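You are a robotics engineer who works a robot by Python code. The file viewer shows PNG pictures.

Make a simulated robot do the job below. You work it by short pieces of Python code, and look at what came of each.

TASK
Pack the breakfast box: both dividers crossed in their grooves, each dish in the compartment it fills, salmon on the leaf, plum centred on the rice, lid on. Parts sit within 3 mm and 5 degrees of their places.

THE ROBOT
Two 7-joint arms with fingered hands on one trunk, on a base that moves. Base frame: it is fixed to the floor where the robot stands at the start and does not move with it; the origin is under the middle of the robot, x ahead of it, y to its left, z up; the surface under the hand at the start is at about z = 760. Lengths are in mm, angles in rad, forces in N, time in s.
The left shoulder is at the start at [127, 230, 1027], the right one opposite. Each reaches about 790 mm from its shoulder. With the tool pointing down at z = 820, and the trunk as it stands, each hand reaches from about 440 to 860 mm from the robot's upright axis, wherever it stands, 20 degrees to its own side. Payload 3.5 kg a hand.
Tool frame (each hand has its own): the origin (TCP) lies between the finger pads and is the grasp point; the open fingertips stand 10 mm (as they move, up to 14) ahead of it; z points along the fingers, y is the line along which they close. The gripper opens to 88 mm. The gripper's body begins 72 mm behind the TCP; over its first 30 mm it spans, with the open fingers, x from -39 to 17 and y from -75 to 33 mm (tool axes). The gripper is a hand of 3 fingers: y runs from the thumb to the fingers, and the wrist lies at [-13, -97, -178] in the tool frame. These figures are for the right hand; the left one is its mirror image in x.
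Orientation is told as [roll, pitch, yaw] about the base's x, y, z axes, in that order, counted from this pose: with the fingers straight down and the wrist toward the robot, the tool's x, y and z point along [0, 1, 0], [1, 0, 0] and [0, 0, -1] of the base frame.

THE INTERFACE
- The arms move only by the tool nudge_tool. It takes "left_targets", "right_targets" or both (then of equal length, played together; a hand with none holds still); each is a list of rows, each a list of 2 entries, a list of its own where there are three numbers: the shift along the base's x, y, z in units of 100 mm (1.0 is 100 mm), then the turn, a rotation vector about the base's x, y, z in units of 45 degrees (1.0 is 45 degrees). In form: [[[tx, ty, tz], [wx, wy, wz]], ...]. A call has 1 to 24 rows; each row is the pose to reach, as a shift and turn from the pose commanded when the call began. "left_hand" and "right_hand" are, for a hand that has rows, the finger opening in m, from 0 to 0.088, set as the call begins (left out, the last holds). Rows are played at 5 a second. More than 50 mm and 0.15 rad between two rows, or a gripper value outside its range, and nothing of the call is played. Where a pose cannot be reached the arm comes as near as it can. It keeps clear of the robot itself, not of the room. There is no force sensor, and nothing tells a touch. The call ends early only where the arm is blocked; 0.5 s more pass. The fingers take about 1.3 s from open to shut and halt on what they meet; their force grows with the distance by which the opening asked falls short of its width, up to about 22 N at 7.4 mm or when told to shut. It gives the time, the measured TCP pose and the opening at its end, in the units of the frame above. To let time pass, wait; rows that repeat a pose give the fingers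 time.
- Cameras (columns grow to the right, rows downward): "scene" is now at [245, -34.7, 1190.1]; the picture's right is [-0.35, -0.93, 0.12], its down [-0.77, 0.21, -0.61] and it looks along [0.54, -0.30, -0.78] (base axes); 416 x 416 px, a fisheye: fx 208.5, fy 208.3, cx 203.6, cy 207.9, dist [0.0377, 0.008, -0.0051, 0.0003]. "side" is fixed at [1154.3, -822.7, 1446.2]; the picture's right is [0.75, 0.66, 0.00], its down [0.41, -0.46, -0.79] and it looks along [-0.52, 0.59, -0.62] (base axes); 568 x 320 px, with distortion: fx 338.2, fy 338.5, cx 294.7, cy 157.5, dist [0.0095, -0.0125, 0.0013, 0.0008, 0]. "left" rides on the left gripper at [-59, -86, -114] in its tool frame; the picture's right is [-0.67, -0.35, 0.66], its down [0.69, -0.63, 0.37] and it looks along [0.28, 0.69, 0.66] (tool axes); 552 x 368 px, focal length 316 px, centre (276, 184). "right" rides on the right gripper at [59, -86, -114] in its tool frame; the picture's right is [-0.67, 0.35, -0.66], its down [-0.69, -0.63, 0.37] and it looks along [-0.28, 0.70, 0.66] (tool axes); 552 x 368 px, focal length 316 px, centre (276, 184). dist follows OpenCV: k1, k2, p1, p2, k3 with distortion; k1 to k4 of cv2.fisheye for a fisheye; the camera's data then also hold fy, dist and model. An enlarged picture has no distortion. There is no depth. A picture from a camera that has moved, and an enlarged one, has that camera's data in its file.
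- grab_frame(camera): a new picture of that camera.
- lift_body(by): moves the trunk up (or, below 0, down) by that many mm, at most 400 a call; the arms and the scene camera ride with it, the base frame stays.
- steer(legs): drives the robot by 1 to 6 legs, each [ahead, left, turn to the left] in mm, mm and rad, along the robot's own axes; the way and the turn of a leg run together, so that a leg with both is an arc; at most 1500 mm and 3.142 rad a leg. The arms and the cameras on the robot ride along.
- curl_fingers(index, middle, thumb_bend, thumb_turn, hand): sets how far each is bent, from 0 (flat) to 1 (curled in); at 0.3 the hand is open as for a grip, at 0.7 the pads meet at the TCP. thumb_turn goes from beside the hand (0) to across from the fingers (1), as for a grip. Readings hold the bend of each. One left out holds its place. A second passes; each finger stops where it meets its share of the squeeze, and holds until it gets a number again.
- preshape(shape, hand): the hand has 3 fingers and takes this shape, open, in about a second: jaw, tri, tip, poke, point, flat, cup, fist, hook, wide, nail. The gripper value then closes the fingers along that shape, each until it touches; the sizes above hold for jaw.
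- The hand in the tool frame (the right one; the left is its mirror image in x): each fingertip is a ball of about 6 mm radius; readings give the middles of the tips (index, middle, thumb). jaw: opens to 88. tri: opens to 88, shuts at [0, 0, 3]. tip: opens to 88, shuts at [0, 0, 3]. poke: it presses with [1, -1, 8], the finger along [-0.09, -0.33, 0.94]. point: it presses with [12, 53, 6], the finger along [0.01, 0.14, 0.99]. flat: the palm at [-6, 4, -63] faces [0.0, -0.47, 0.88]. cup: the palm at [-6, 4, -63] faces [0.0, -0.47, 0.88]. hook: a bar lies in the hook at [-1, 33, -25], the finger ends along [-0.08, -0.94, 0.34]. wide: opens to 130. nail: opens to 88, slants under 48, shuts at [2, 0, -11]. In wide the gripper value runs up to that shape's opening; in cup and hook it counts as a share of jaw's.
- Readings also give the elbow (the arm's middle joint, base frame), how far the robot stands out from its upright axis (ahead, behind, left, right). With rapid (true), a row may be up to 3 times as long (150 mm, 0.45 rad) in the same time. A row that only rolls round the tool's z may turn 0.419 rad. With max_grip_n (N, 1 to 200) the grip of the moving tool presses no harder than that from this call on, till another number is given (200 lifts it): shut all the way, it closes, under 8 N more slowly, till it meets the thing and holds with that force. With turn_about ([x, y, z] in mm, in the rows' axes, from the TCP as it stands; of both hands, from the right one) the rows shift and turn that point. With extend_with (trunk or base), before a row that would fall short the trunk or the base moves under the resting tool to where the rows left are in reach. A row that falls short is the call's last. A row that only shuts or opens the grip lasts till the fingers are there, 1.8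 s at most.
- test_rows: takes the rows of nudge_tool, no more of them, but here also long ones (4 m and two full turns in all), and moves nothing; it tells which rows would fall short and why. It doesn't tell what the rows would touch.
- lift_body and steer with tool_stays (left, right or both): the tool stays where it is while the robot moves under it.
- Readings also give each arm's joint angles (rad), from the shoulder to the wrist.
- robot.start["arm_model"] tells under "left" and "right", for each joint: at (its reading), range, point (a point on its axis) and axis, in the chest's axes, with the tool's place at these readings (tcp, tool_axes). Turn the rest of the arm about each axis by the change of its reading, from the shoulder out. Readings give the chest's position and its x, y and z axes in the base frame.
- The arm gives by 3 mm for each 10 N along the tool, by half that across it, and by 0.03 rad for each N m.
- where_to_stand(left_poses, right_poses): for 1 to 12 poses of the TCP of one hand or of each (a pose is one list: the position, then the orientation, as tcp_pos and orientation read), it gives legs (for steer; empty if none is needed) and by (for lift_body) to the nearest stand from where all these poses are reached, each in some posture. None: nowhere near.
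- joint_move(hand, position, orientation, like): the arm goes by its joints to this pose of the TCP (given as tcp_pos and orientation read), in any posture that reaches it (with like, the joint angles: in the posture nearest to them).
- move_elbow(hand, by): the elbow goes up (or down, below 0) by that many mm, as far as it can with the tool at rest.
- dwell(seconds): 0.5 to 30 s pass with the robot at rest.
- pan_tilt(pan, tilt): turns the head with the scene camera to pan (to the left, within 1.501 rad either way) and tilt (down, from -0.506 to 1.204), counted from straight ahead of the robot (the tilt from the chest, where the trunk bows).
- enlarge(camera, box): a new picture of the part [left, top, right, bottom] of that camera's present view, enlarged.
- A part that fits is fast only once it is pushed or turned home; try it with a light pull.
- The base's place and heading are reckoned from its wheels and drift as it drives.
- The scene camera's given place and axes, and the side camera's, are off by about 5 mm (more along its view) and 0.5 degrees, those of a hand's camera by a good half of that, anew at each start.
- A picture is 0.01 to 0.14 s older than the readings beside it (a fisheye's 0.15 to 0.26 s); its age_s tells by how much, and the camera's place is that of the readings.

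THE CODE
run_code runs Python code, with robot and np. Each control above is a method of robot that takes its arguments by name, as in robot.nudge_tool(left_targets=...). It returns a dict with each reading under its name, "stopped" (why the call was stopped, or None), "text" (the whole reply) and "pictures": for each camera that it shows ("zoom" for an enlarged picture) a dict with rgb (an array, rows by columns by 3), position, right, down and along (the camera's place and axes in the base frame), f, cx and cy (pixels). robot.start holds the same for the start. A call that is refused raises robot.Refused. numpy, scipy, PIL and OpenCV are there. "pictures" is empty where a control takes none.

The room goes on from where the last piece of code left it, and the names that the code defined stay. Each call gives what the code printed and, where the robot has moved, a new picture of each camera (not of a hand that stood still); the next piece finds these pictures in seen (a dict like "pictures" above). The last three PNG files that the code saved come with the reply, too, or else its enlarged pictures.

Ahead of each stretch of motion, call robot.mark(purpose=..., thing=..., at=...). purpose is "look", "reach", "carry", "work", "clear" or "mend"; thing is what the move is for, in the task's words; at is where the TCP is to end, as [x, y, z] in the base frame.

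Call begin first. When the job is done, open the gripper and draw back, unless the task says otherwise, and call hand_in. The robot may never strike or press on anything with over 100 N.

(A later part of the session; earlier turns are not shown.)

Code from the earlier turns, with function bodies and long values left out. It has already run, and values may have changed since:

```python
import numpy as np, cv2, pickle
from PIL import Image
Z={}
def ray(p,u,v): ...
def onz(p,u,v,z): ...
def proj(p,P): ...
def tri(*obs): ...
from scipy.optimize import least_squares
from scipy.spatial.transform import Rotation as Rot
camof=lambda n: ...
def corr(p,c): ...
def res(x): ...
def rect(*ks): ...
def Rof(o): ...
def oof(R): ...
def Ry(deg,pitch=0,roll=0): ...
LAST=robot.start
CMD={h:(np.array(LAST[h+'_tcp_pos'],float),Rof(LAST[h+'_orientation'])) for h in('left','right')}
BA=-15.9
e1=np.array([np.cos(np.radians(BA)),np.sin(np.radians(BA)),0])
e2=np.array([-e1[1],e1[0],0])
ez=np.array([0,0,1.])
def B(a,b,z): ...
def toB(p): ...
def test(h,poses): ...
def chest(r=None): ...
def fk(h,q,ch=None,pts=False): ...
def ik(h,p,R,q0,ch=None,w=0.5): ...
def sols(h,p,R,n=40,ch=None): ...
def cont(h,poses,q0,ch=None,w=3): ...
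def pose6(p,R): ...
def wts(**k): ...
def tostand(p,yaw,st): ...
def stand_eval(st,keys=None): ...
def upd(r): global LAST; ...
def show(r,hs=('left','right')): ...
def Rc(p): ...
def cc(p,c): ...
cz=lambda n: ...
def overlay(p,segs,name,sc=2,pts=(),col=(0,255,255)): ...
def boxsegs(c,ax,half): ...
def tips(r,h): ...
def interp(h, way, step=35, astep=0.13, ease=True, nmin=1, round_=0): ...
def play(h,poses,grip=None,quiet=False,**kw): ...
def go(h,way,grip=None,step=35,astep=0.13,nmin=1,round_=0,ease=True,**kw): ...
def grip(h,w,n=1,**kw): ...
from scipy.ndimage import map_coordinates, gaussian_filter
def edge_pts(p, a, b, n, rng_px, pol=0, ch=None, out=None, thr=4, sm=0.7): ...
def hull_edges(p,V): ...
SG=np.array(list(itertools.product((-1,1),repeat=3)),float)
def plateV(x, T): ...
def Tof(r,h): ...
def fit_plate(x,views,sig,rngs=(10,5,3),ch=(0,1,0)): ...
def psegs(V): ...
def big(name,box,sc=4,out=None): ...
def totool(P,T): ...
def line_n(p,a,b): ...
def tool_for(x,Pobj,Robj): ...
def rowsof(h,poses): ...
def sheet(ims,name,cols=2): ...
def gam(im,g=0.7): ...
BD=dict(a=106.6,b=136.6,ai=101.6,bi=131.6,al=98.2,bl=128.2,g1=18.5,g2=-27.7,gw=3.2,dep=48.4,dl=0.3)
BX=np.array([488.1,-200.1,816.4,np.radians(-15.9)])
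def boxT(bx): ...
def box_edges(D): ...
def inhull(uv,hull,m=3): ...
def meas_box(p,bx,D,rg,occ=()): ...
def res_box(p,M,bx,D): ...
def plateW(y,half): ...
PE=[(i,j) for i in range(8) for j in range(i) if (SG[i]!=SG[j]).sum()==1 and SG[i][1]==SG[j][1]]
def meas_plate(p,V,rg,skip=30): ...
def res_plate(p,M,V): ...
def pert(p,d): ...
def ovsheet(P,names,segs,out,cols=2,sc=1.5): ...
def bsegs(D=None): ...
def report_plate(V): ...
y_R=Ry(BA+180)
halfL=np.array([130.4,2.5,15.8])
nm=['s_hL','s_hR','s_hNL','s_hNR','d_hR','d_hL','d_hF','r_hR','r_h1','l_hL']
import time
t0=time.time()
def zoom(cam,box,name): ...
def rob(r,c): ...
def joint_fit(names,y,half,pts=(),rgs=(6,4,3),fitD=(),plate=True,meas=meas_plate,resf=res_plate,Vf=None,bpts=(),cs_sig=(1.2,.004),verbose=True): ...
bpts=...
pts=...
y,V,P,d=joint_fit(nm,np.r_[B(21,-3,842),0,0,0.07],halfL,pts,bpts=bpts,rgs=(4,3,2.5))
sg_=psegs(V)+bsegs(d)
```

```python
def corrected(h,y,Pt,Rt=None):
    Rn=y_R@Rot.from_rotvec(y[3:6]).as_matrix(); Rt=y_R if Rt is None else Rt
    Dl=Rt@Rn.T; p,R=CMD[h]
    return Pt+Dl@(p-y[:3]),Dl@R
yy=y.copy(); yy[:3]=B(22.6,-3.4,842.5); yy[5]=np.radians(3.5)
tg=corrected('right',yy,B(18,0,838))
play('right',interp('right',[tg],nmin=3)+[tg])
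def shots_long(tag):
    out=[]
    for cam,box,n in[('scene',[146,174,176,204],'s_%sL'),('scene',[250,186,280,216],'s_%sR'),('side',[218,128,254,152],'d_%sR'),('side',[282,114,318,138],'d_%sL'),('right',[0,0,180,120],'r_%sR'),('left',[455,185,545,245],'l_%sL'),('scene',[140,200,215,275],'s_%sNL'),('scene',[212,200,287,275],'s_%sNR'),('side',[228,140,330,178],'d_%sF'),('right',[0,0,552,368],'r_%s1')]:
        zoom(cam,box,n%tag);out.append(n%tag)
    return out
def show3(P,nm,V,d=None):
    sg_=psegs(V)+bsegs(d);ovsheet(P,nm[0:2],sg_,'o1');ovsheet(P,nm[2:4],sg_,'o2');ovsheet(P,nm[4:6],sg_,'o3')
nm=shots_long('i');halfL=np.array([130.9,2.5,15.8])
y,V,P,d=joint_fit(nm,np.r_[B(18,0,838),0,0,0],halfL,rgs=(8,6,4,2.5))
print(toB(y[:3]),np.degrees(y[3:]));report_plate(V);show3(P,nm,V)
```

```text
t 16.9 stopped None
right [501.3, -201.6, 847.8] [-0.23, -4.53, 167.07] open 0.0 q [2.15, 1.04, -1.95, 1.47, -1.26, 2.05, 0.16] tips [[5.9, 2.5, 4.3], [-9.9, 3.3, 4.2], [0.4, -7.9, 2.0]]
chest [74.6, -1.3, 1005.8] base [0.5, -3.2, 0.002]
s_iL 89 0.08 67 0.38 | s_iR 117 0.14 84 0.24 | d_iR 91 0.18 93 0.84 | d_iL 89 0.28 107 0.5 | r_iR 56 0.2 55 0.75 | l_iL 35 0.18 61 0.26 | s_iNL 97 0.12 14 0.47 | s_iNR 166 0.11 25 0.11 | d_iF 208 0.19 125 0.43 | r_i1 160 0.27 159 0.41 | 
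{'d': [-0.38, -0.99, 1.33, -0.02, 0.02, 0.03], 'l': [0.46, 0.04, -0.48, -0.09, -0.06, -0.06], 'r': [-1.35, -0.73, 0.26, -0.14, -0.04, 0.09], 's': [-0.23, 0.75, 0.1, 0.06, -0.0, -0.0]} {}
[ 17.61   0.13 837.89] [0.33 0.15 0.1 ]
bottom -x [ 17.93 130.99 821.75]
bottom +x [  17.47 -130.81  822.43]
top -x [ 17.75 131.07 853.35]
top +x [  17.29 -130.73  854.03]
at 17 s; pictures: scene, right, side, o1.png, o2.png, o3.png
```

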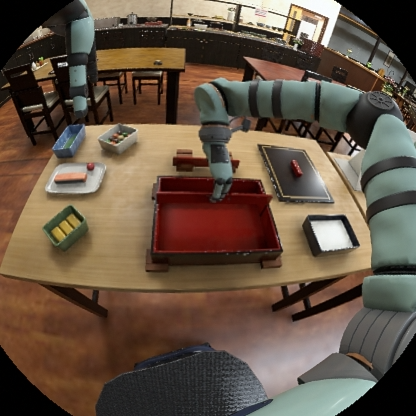

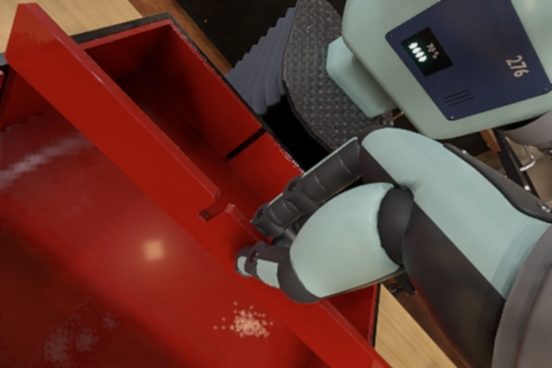

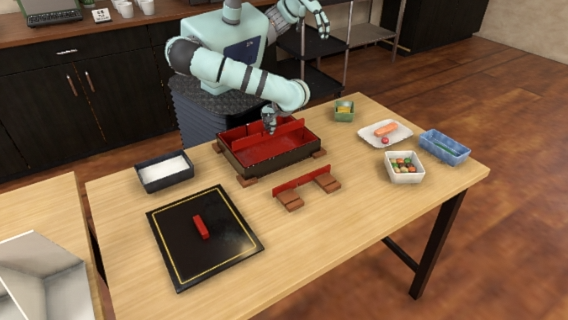

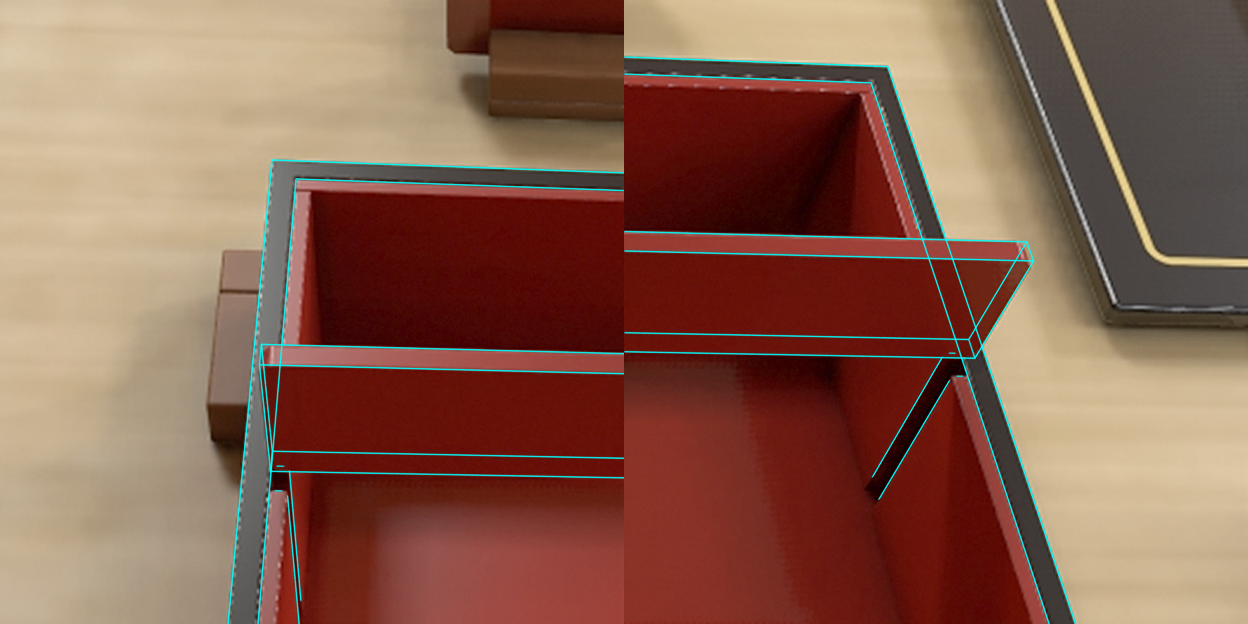

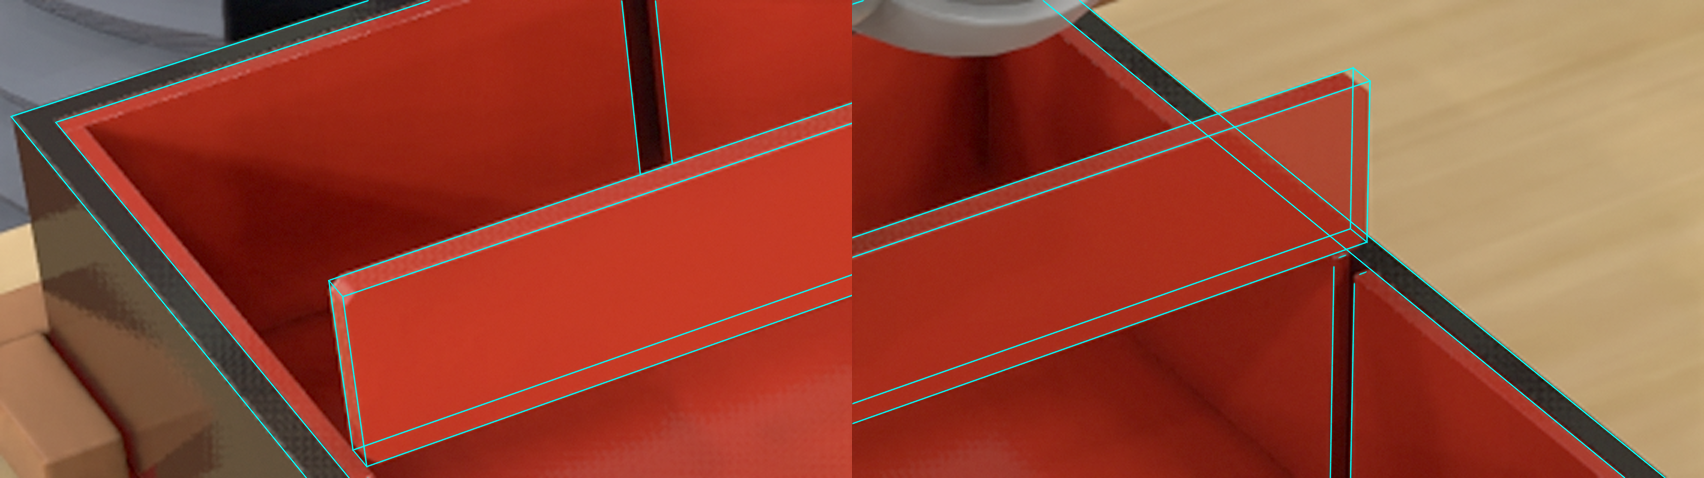

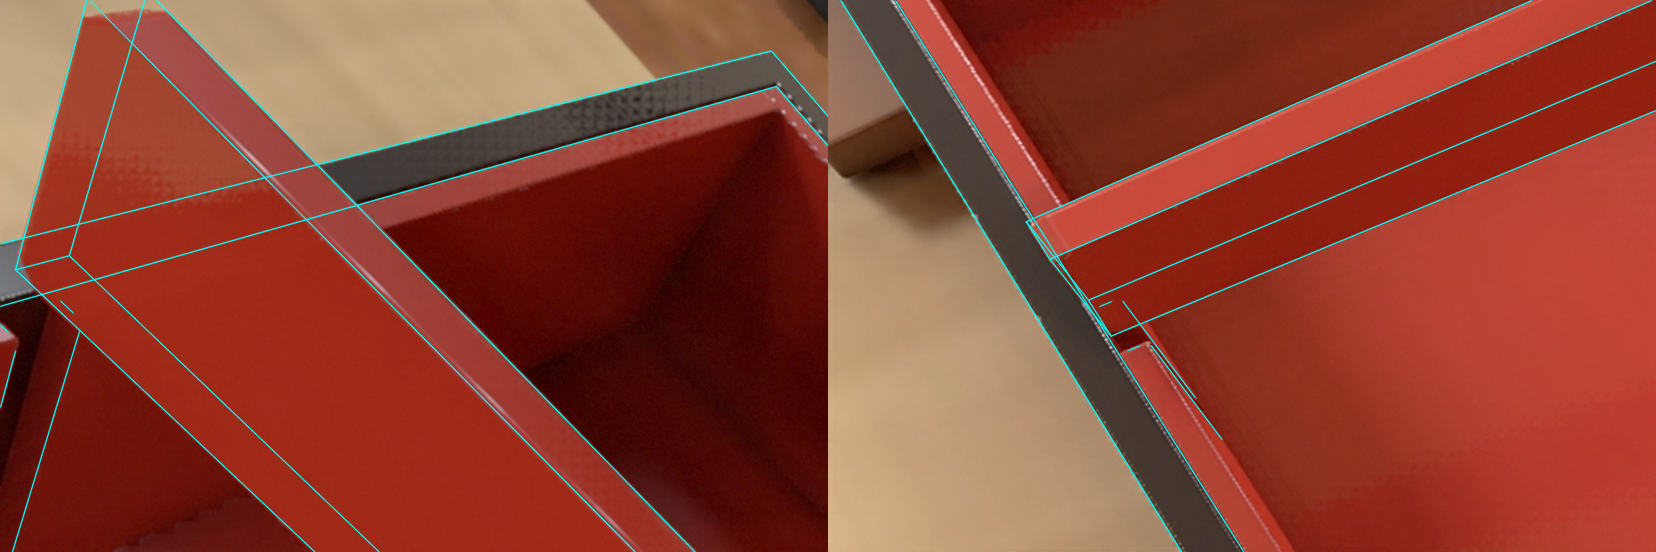

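```python
tg=corrected('right',y,B(18.0,0,825))
t1=corrected('right',y,B(18.0,0,835))
play('right',[t1]+[(t1[0]+(tg[0]-t1[0])*t,tg[1]) for t in(0.25,0.5,0.75,1,1)])
nm=shots_long('j')
y,V,P,d=joint_fit(nm,np.r_[B(18,0,825),0,0,0],halfL,rgs=(8,6,4,2.5))
print(toB(y[:3]),np.degrees(y[3:]));report_plate(V);show3(P,nm,V)
```

```text
t 18.4 stopped None
right [501.3, -202.8, 835.2] [-0.52, -4.64, 167.13] open 0.0 q [2.13, 1.04, -1.95, 1.47, -1.26, 2.02, 0.17] tips [[5.2, 3.2, 3.9], [-9.9, 3.3, 4.2], [0.3, -7.1, 2.1]]
chest [74.5, -1.1, 1005.8] base [0.5, -3.2, 0.002]
s_jL 86 0.1 72 0.15 | s_jR 113 0.13 71 0.2 | d_jR 91 0.2 66 0.74 | d_jL 81 0.2 2 3.52 | r_jR 60 0.19 41 0.65 | l_jL 36 0.16 62 0.23 | s_jNL 93 0.11 36 0.09 | s_jNR 151 0.12 57 0.11 | d_jF 205 0.17 126 0.35 | r_j1 147 0.32 157 0.4 | 
{'d': [-0.91, -1.36, 1.01, -0.04, 0.04, 0.05], 'l': [0.0, -0.02, -0.32, -0.13, 0.01, -0.12], 'r': [-1.65, -0.62, -0.98, -0.04, -0.13, -0.07], 's': [-0.09, 0.49, 0.29, 0.04, -0.01, 0.0]} {}
[ 17.24  -0.53 825.15] [ 0.24 -3.26 -0.45]
bottom -x [ 16.26 131.06 816.81]
bottom +x [  18.34 -130.31  801.93]
top -x [ 16.13 129.26 848.36]
top +x [  18.22 -132.11  833.48]
at 18 s; pictures: scene, right, side, o1.png, o2.png, o3.png
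```

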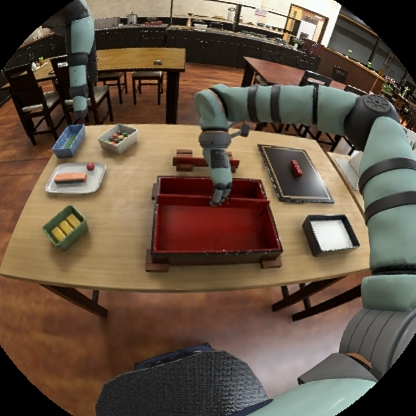

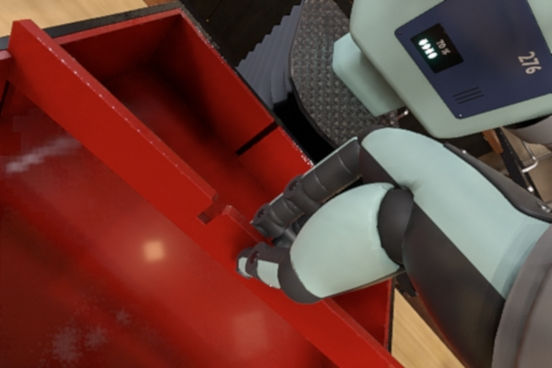

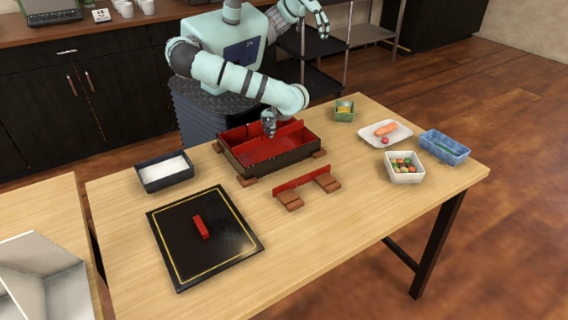

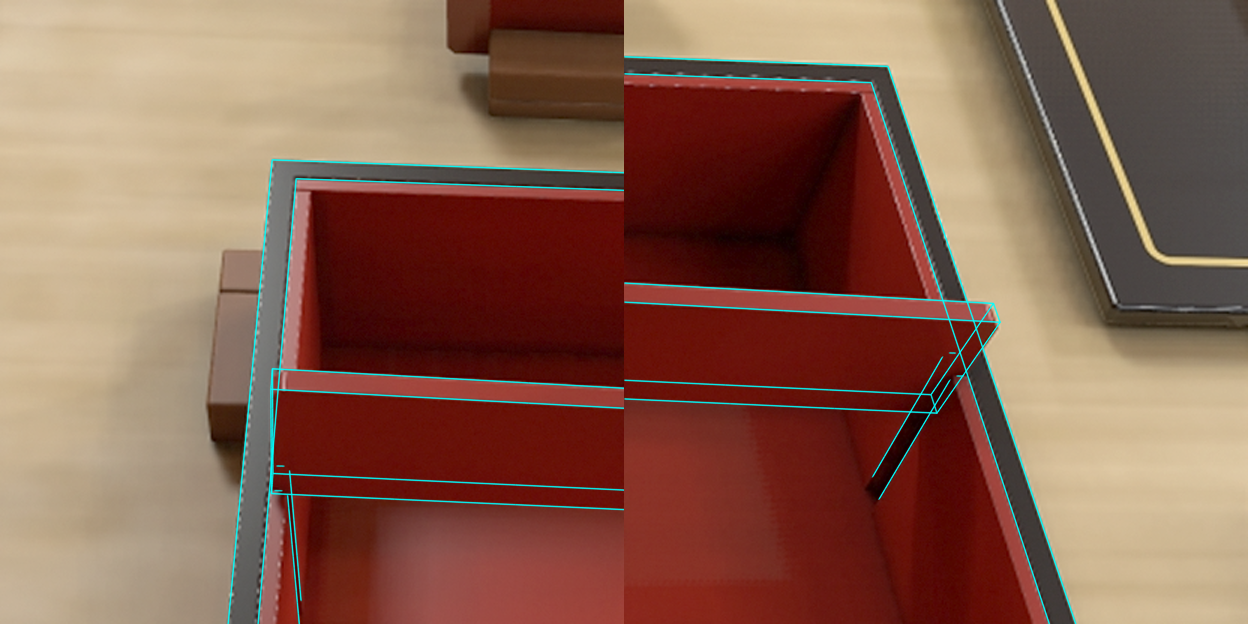

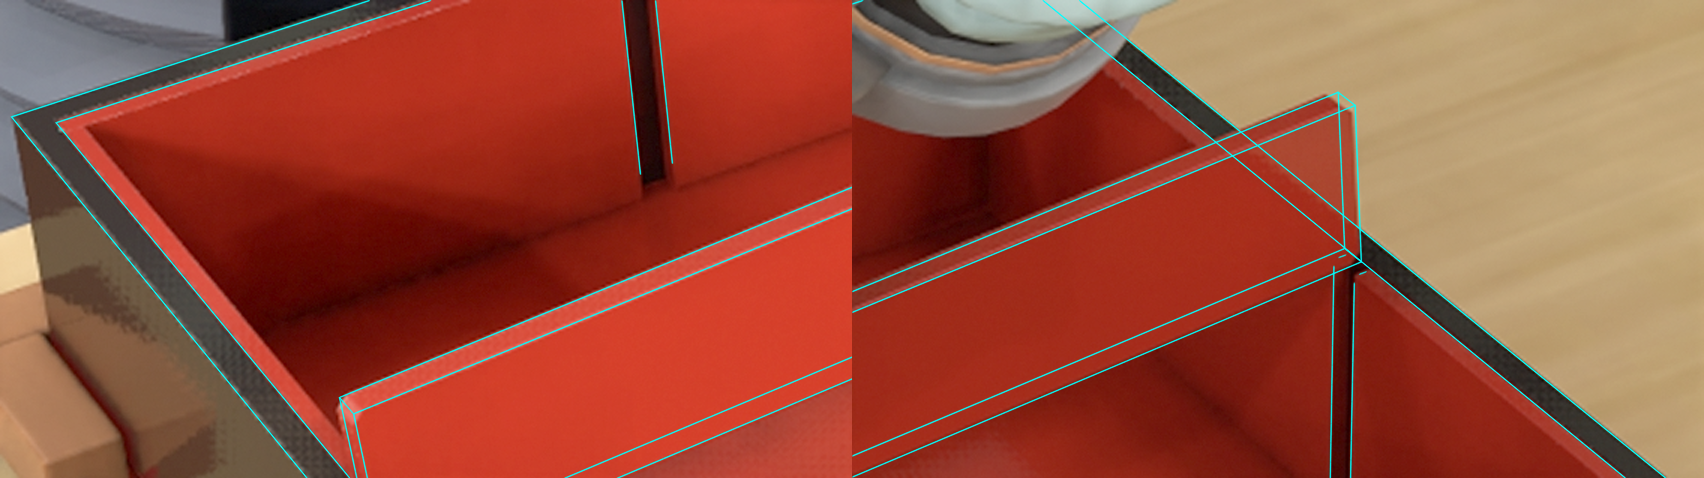

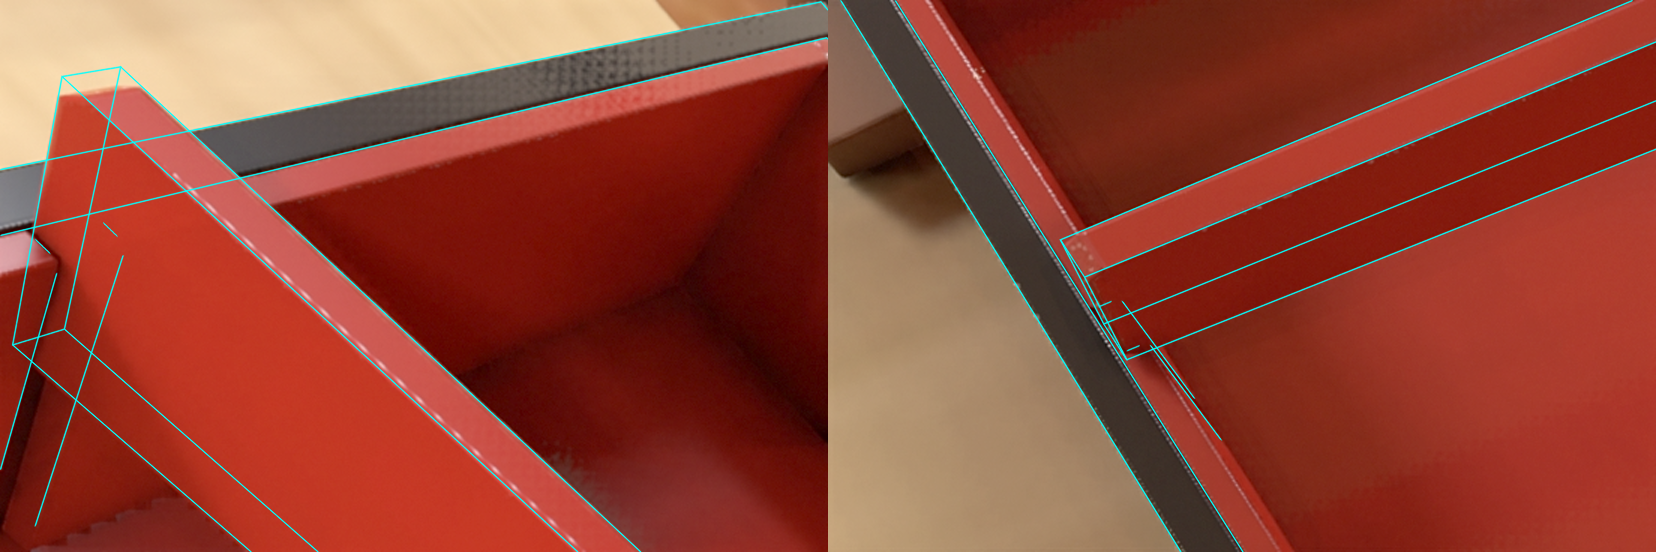

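```python
def about(h,c,rv,dp=(0,0,0)):
    p,R=CMD[h];D=Rot.from_rotvec(rv).as_matrix();return c+D@(p-c)+np.array(dp),D@R
robot.mark(purpose='mend',thing='long divider',at=(CMD['right'][0]+e1).tolist())
tg=about('right',B(18.2,-130,810),np.array([0,0,-1.9/261]),(0,0,0.5))
play('right',[tg]*3)
nm=shots_long('k')
y,V,P,d=joint_fit(nm,y,halfL,rgs=(8,6,4,2.5))
print(toB(y[:3]),np.degrees(y[3:]));report_plate(V);sg_=psegs(V)+bsegs(d);ovsheet(P,[nm[0],nm[5]],sg_,'o1')
```

```text
t 19.2 stopped None
right [502.1, -202.4, 834.7] [-0.46, -4.76, 166.62] open 0.0 q [2.13, 1.04, -1.94, 1.46, -1.26, 2.02, 0.17] tips [[5.2, 3.2, 3.9], [-9.9, 3.3, 4.2], [0.3, -7.1, 2.1]]
chest [74.7, -1.1, 1005.8] base [0.5, -3.2, 0.002]
s_kL 86 0.08 72 0.14 | s_kR 113 0.14 73 0.29 | d_kR 91 0.19 73 0.79 | d_kL 80 0.22 106 0.65 | r_kR 57 0.17 49 1.09 | l_kL 39 0.23 61 0.29 | s_kNL 94 0.1 35 0.1 | s_kNR 152 0.14 53 0.17 | d_kF 207 0.19 127 0.36 | r_k1 146 0.31 163 0.37 | 
{'d': [-0.74, -1.18, 1.2, -0.03, 0.03, 0.04], 'l': [0.52, 0.38, -0.44, -0.09, -0.02, -0.09], 'r': [-2.04, -0.01, 0.56, -0.01, -0.17, -0.09], 's': [0.05, 0.65, 0.16, 0.04, -0.01, 0.01]} {}
[ 18.22  -0.62 824.84] [ 0.05 -2.66 -0.03]
bottom -x [ 18.17 130.88 815.13]
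bottom +x [  18.3  -130.64  802.99]
top -x [ 18.14 129.41 846.69]
top +x [  18.27 -132.11  834.55]
at 19 s; pictures: scene, side, o1.png
```

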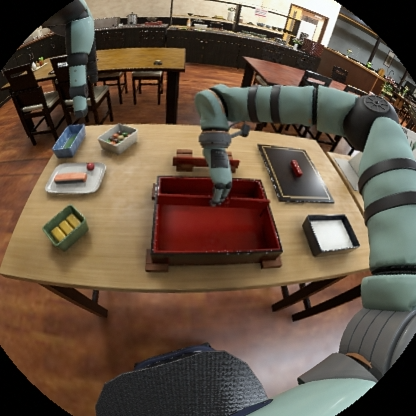

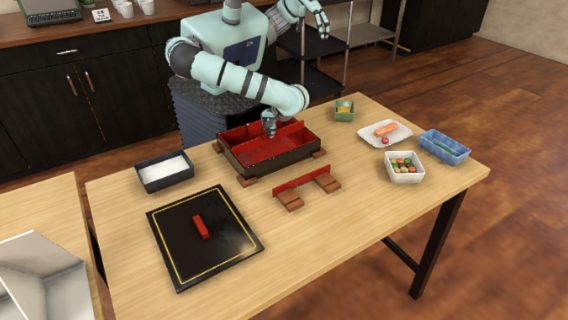

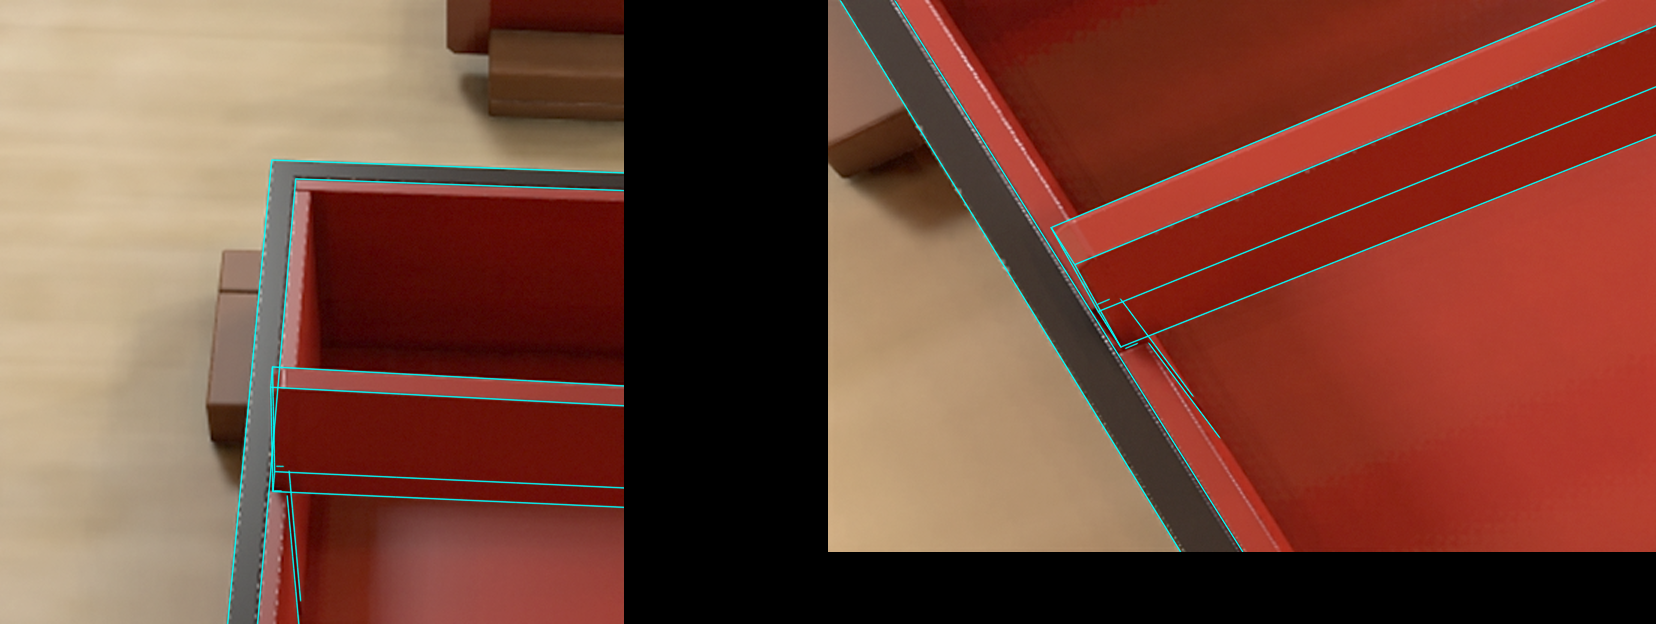

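```python
t1=corrected('right',y,B(18.1,-0.1,817)); t2=corrected('right',y,B(18.1,-0.1,785.5))
robot.mark(purpose='carry',thing='long divider',at=t2[0].tolist())
play('right',interp('right',[t1],step=3,ease=False,nmin=3)+[(t1[0]+(t2[0]-t1[0])*t,t2[1]) for t in(0.15,0.35,0.55,0.75,0.9,1,1)])
nm=shots_long('m')
y,V,P,d=joint_fit(nm,np.r_[B(18,0,785.5),0,0,0],halfL,rgs=(8,6,4,2.5))
print(toB(y[:3]),np.degrees(y[3:]));report_plate(V);show3(P,nm,V)
```

```text
t 21.5 stopped None
right [502.9, -201.0, 796.1] [1.89, -4.87, 166.44] open 0.0 q [2.05, 0.98, -1.95, 1.43, -1.27, 1.96, 0.21] tips [[5.2, 3.2, 3.9], [-9.0, 3.4, 3.1], [0.3, -7.1, 2.1]]
chest [74.7, -1.2, 1005.8] base [0.5, -3.2, 0.002]
s_mL 101 0.12 54 0.22 | s_mR 112 0.14 67 0.2 | d_mR 91 0.19 24 0.94 | d_mL 60 0.27 52 0.66 | r_mR 1 0.22 36 0.61 | l_mL 42 0.2 60 0.31 | s_mNL 104 0.11 108 0.09 | s_mNR 148 0.14 103 0.21 | d_mF 193 0.18 190 0.52 | r_m1 78 0.46 138 0.51 | 
{'d': [-1.03, -1.16, 1.22, -0.03, 0.03, 0.04], 'l': [-0.13, -0.07, -0.27, -0.07, 0.06, -0.08], 'r': [-1.8, -0.53, -0.06, 0.05, -0.13, -0.05], 's': [0.07, 0.71, 0.06, 0.04, 0.02, 0.02]} {}
[ 17.98  -2.18 786.2 ] [-0.56  0.13 -0.07]
bottom -x [ 17.66 128.68 770.1 ]
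bottom +x [  17.99 -133.12  770.69]
top -x [ 17.97 128.75 801.7 ]
top +x [  18.3  -133.05  802.29]
at 22 s; pictures: scene, right, side, o1.png, o2.png, o3.png
```

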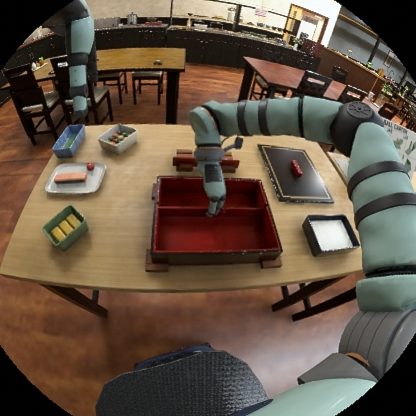

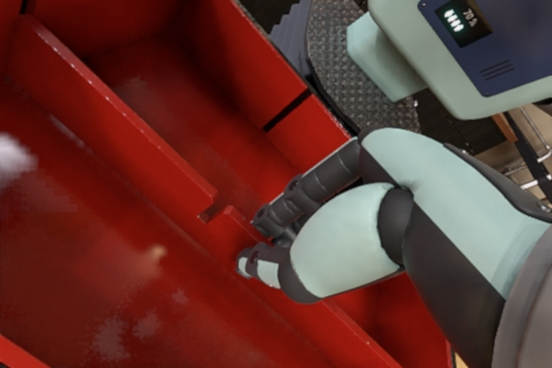

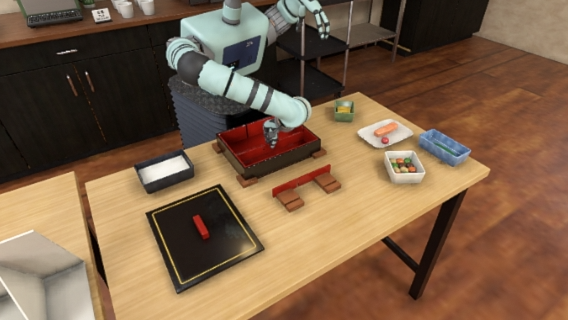

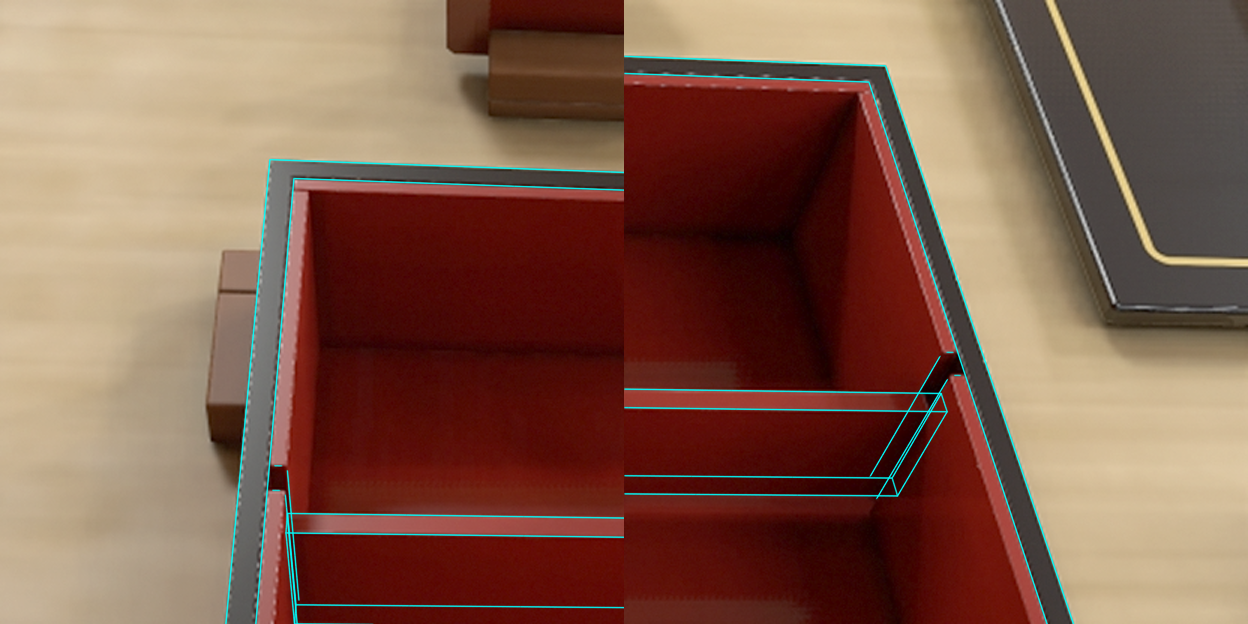

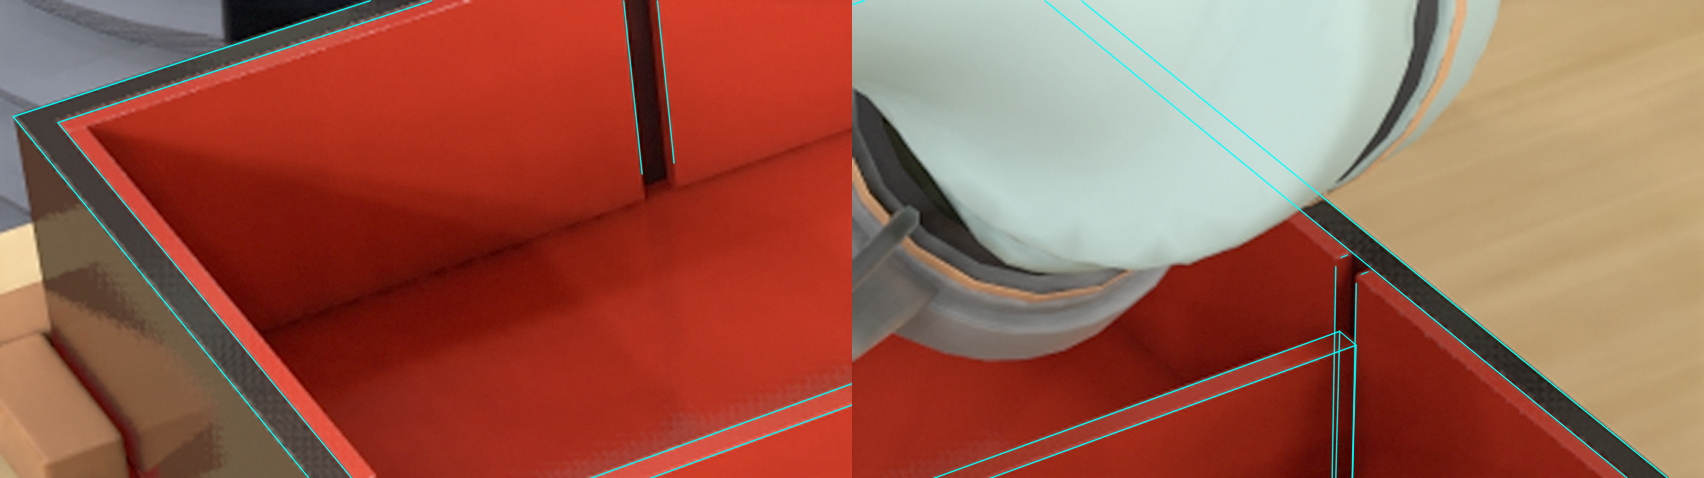

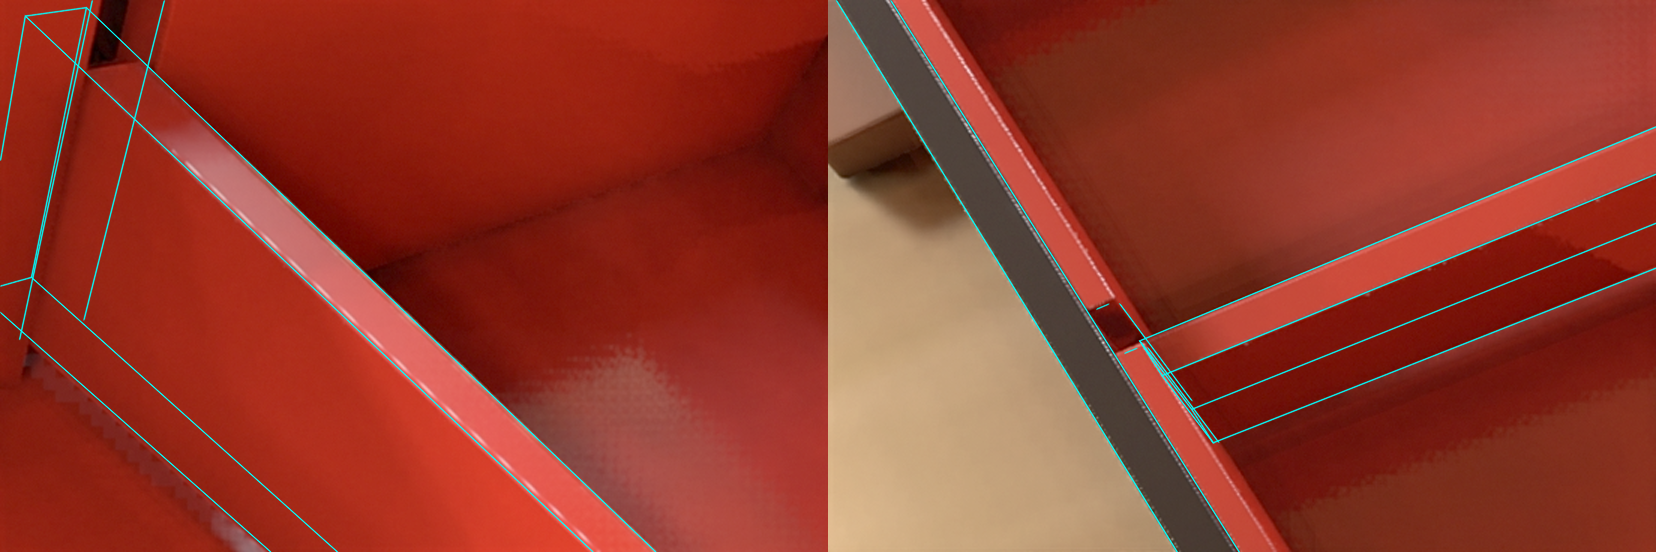

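```python
p,R=CMD['right']
robot.mark(purpose='work',thing='long divider',at=(p+[0,0,-4.6]).tolist())
play('right',[(p+[0,0,-2.5],R),(p+[0,0,-4.6],R),(p+[0,0,-4.6],R)])
p,R=CMD['right']
robot.mark(purpose='clear',thing='long divider',at=(p+[0,0,95]).tolist())
play('right',[(p,R)]*2+interp('right',[(p+[0,0,95],R)],step=25),0.03)
gs=B(205.1,0,791);pre=gs+[0,0,95]
qf,e=ik('right',pre,Ry(BA),np.array([2.0,1.1,-1.8,1.3,1.6,-1.1,1.3]),w=0.5);print(qf.round(2).tolist(),e)
def jsim(h,qf):
    q0=np.array(LAST[h+'_joint angles'])
    for t in np.linspace(0,1,11):
        P,RR,J=fk(h,q0+(qf-q0)*t,pts=True); print(round(t,1),P.round(),'cam',(P+RR@[59 if h=='right' else -59,-86,-114]).round(),'elbow',J[3].round(),'z',RR[:,2].round(1))
jsim('right',qf)
path=[(gs,Ry(BA)),(gs+[0,0,90],Ry(BA))]+[(gs*(1-t)+B(0,-28,791)*t+[0,0,90],Ry(BA+90*t)) for t in np.linspace(0,1,4)[1:]]+[(B(0,-28,790),Ry(BA+90))]
cont('right',path,qf)
```

```text
t 22.2 stopped None
right [503.5, -199.9, 791.9] [1.89, -4.93, 166.44] open 0.0 q [2.04, 0.98, -1.95, 1.42, -1.27, 1.96, 0.21] tips [[5.2, 3.2, 3.9], [-9.0, 3.4, 3.1], [0.3, -7.1, 2.1]]
chest [74.6, -1.1, 1005.8] base [0.5, -3.2, 0.002]
t 25.4 stopped None
right [503.3, -201.4, 886.3] [1.95, -4.7, 166.39] open 29.2 q [2.23, 1.04, -1.95, 1.43, -1.31, 2.2, 0.12] tips [[5.2, 20.9, 4.3], [-9.0, 20.9, 3.0], [-0.2, -21.2, 2.8]]
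chest [74.7, -1.1, 1005.8] base [0.5, -3.2, 0.002]
[2.15, 1.2, -1.8, 1.57, 1.66, -1.24, 1.57] 0.001084331659517666
0.0 [ 502. -201.  891.] cam [ 581. -277.  999.] elbow [ 382. -364. 1129.] z [-0.1 -0.  -1. ]
0.1 [ 523. -155.  886.] cam [ 579. -262.  983.] elbow [ 380. -369. 1128.] z [ 0.   0.2 -1. ]
0.2 [ 552. -108.  898.] cam [ 576. -241.  973.] elbow [ 378. -373. 1126.] z [ 0.2  0.4 -0.9]
0.3 [591. -72. 922.] cam [ 574. -217.  969.] elbow [ 376. -377. 1125.] z [ 0.3  0.5 -0.8]
0.4 [638. -55. 950.] cam [ 575. -194.  973.] elbow [ 374. -382. 1124.] z [ 0.5  0.5 -0.7]
0.5 [686. -62. 974.] cam [ 580. -175.  982.] elbow [ 372. -386. 1123.] z [ 0.6  0.4 -0.7]
0.6 [726. -92. 982.] cam [ 589. -161.  993.] elbow [ 369. -390. 1121.] z [ 0.6  0.3 -0.7]
0.7 [ 751. -135.  973.] cam [ 601. -156. 1003.] elbow [ 367. -395. 1120.] z [ 0.6  0.2 -0.8]
0.8 [ 753. -182.  948.] cam [ 612. -158. 1007.] elbow [ 365. -399. 1119.] z [ 0.4  0.1 -0.9]
0.9 [ 730. -224.  915.] cam [ 619. -166. 1006.] elbow [ 362. -403. 1118.] z [ 0.2  0.  -1. ]
1.0 [ 685. -256.  886.] cam [ 619. -176. 1000.] elbow [ 359. -407. 1116.] z [-0.  0. -1.]
[ 685. -256.  791.] -16 [1.98, 1.14, -1.84, 1.57, 1.43, -1.09, 1.69] 0.0 [ 376.31 -403.87 1074.89]
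[ 685. -256.  881.] -16 [2.13, 1.2, -1.79, 1.57, 1.65, -1.24, 1.58] 0.0 [ 360.4  -407.94 1112.64]
[ 617. -247.  881.] 14 [2.07, 1.45, -1.7, 1.86, 1.69, -0.99, 1.0] 0.0 [ 307.47 -462.65 1106.27]
[ 549. -237.  881.] 44 [1.97, 1.61, -1.59, 2.0, 2.04, -0.89, 0.24] 0.0 [ 266.   -491.69 1096.86]
[ 480. -227.  881.] 74 [1.89, 1.69, -1.5, 2.08, 2.48, -1.04, -0.4] 0.0 [ 244.12 -502.9  1092.69]
[ 480. -227.  790.] 74 [1.7, 1.62, -1.58, 2.09, 2.28, -0.78, -0.54] 0.0 [ 262.94 -501.45 1066.19]
at 25 s; pictures: scene, right, side
```

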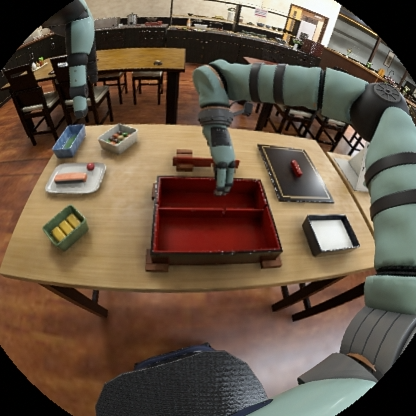

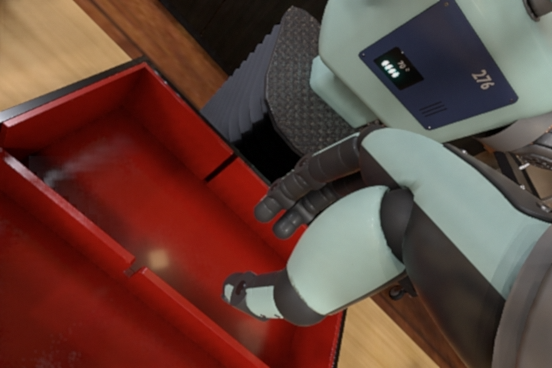

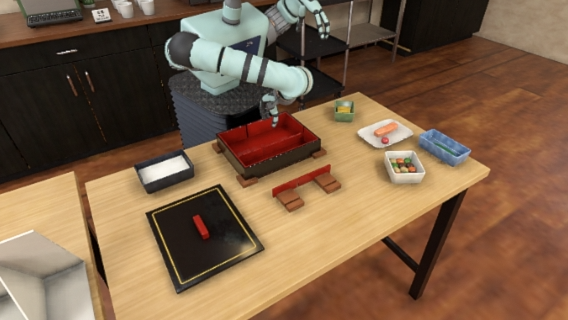

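```python
gs=B(205.1,10,791);pre=gs+[0,0,80]
robot.mark(purpose='reach',thing='short divider',at=gs.tolist())
r=robot.joint_move(hand='right',position=pre.tolist(),orientation=oof(Ry(BA)).tolist(),like=qf.tolist())
upd(r);show(r,('right',));CMD['right']=(pre.copy(),Ry(BA))
zoom('right',[0,0,552,368],'r_p2');zoom('scene',[146,172,286,262],'s_p2');zoom('side',[210,105,330,180],'d_p2')
segs=boxsegs(B(205.1,0,780.7),(e1,e2,ez),(2.5,100.9,15.8))+boxsegs(B(18,0,782.2),(e1,e2,ez),(2.5,130.9,15.8))
overlay(cz('r_p2'),segs,'o1');overlay(cz('s_p2'),segs,'o2');overlay(cz('d_p2'),segs,'o3')
```

```text
t 28.9 stopped None
right [687.3, -245.9, 871.1] [-0.17, 0.11, -15.87] open 29.2 q [2.12, 1.17, -1.79, 1.57, 1.63, -1.24, 1.61] tips [[5.3, 21.1, 3.9], [-9.0, 20.9, 3.0], [-0.2, -21.2, 2.8]]
chest [72.6, -0.2, 1007.8] base [0.5, -3.2, 0.002]
at 29 s; pictures: scene, right, side, o1.png, o2.png, o3.png
```

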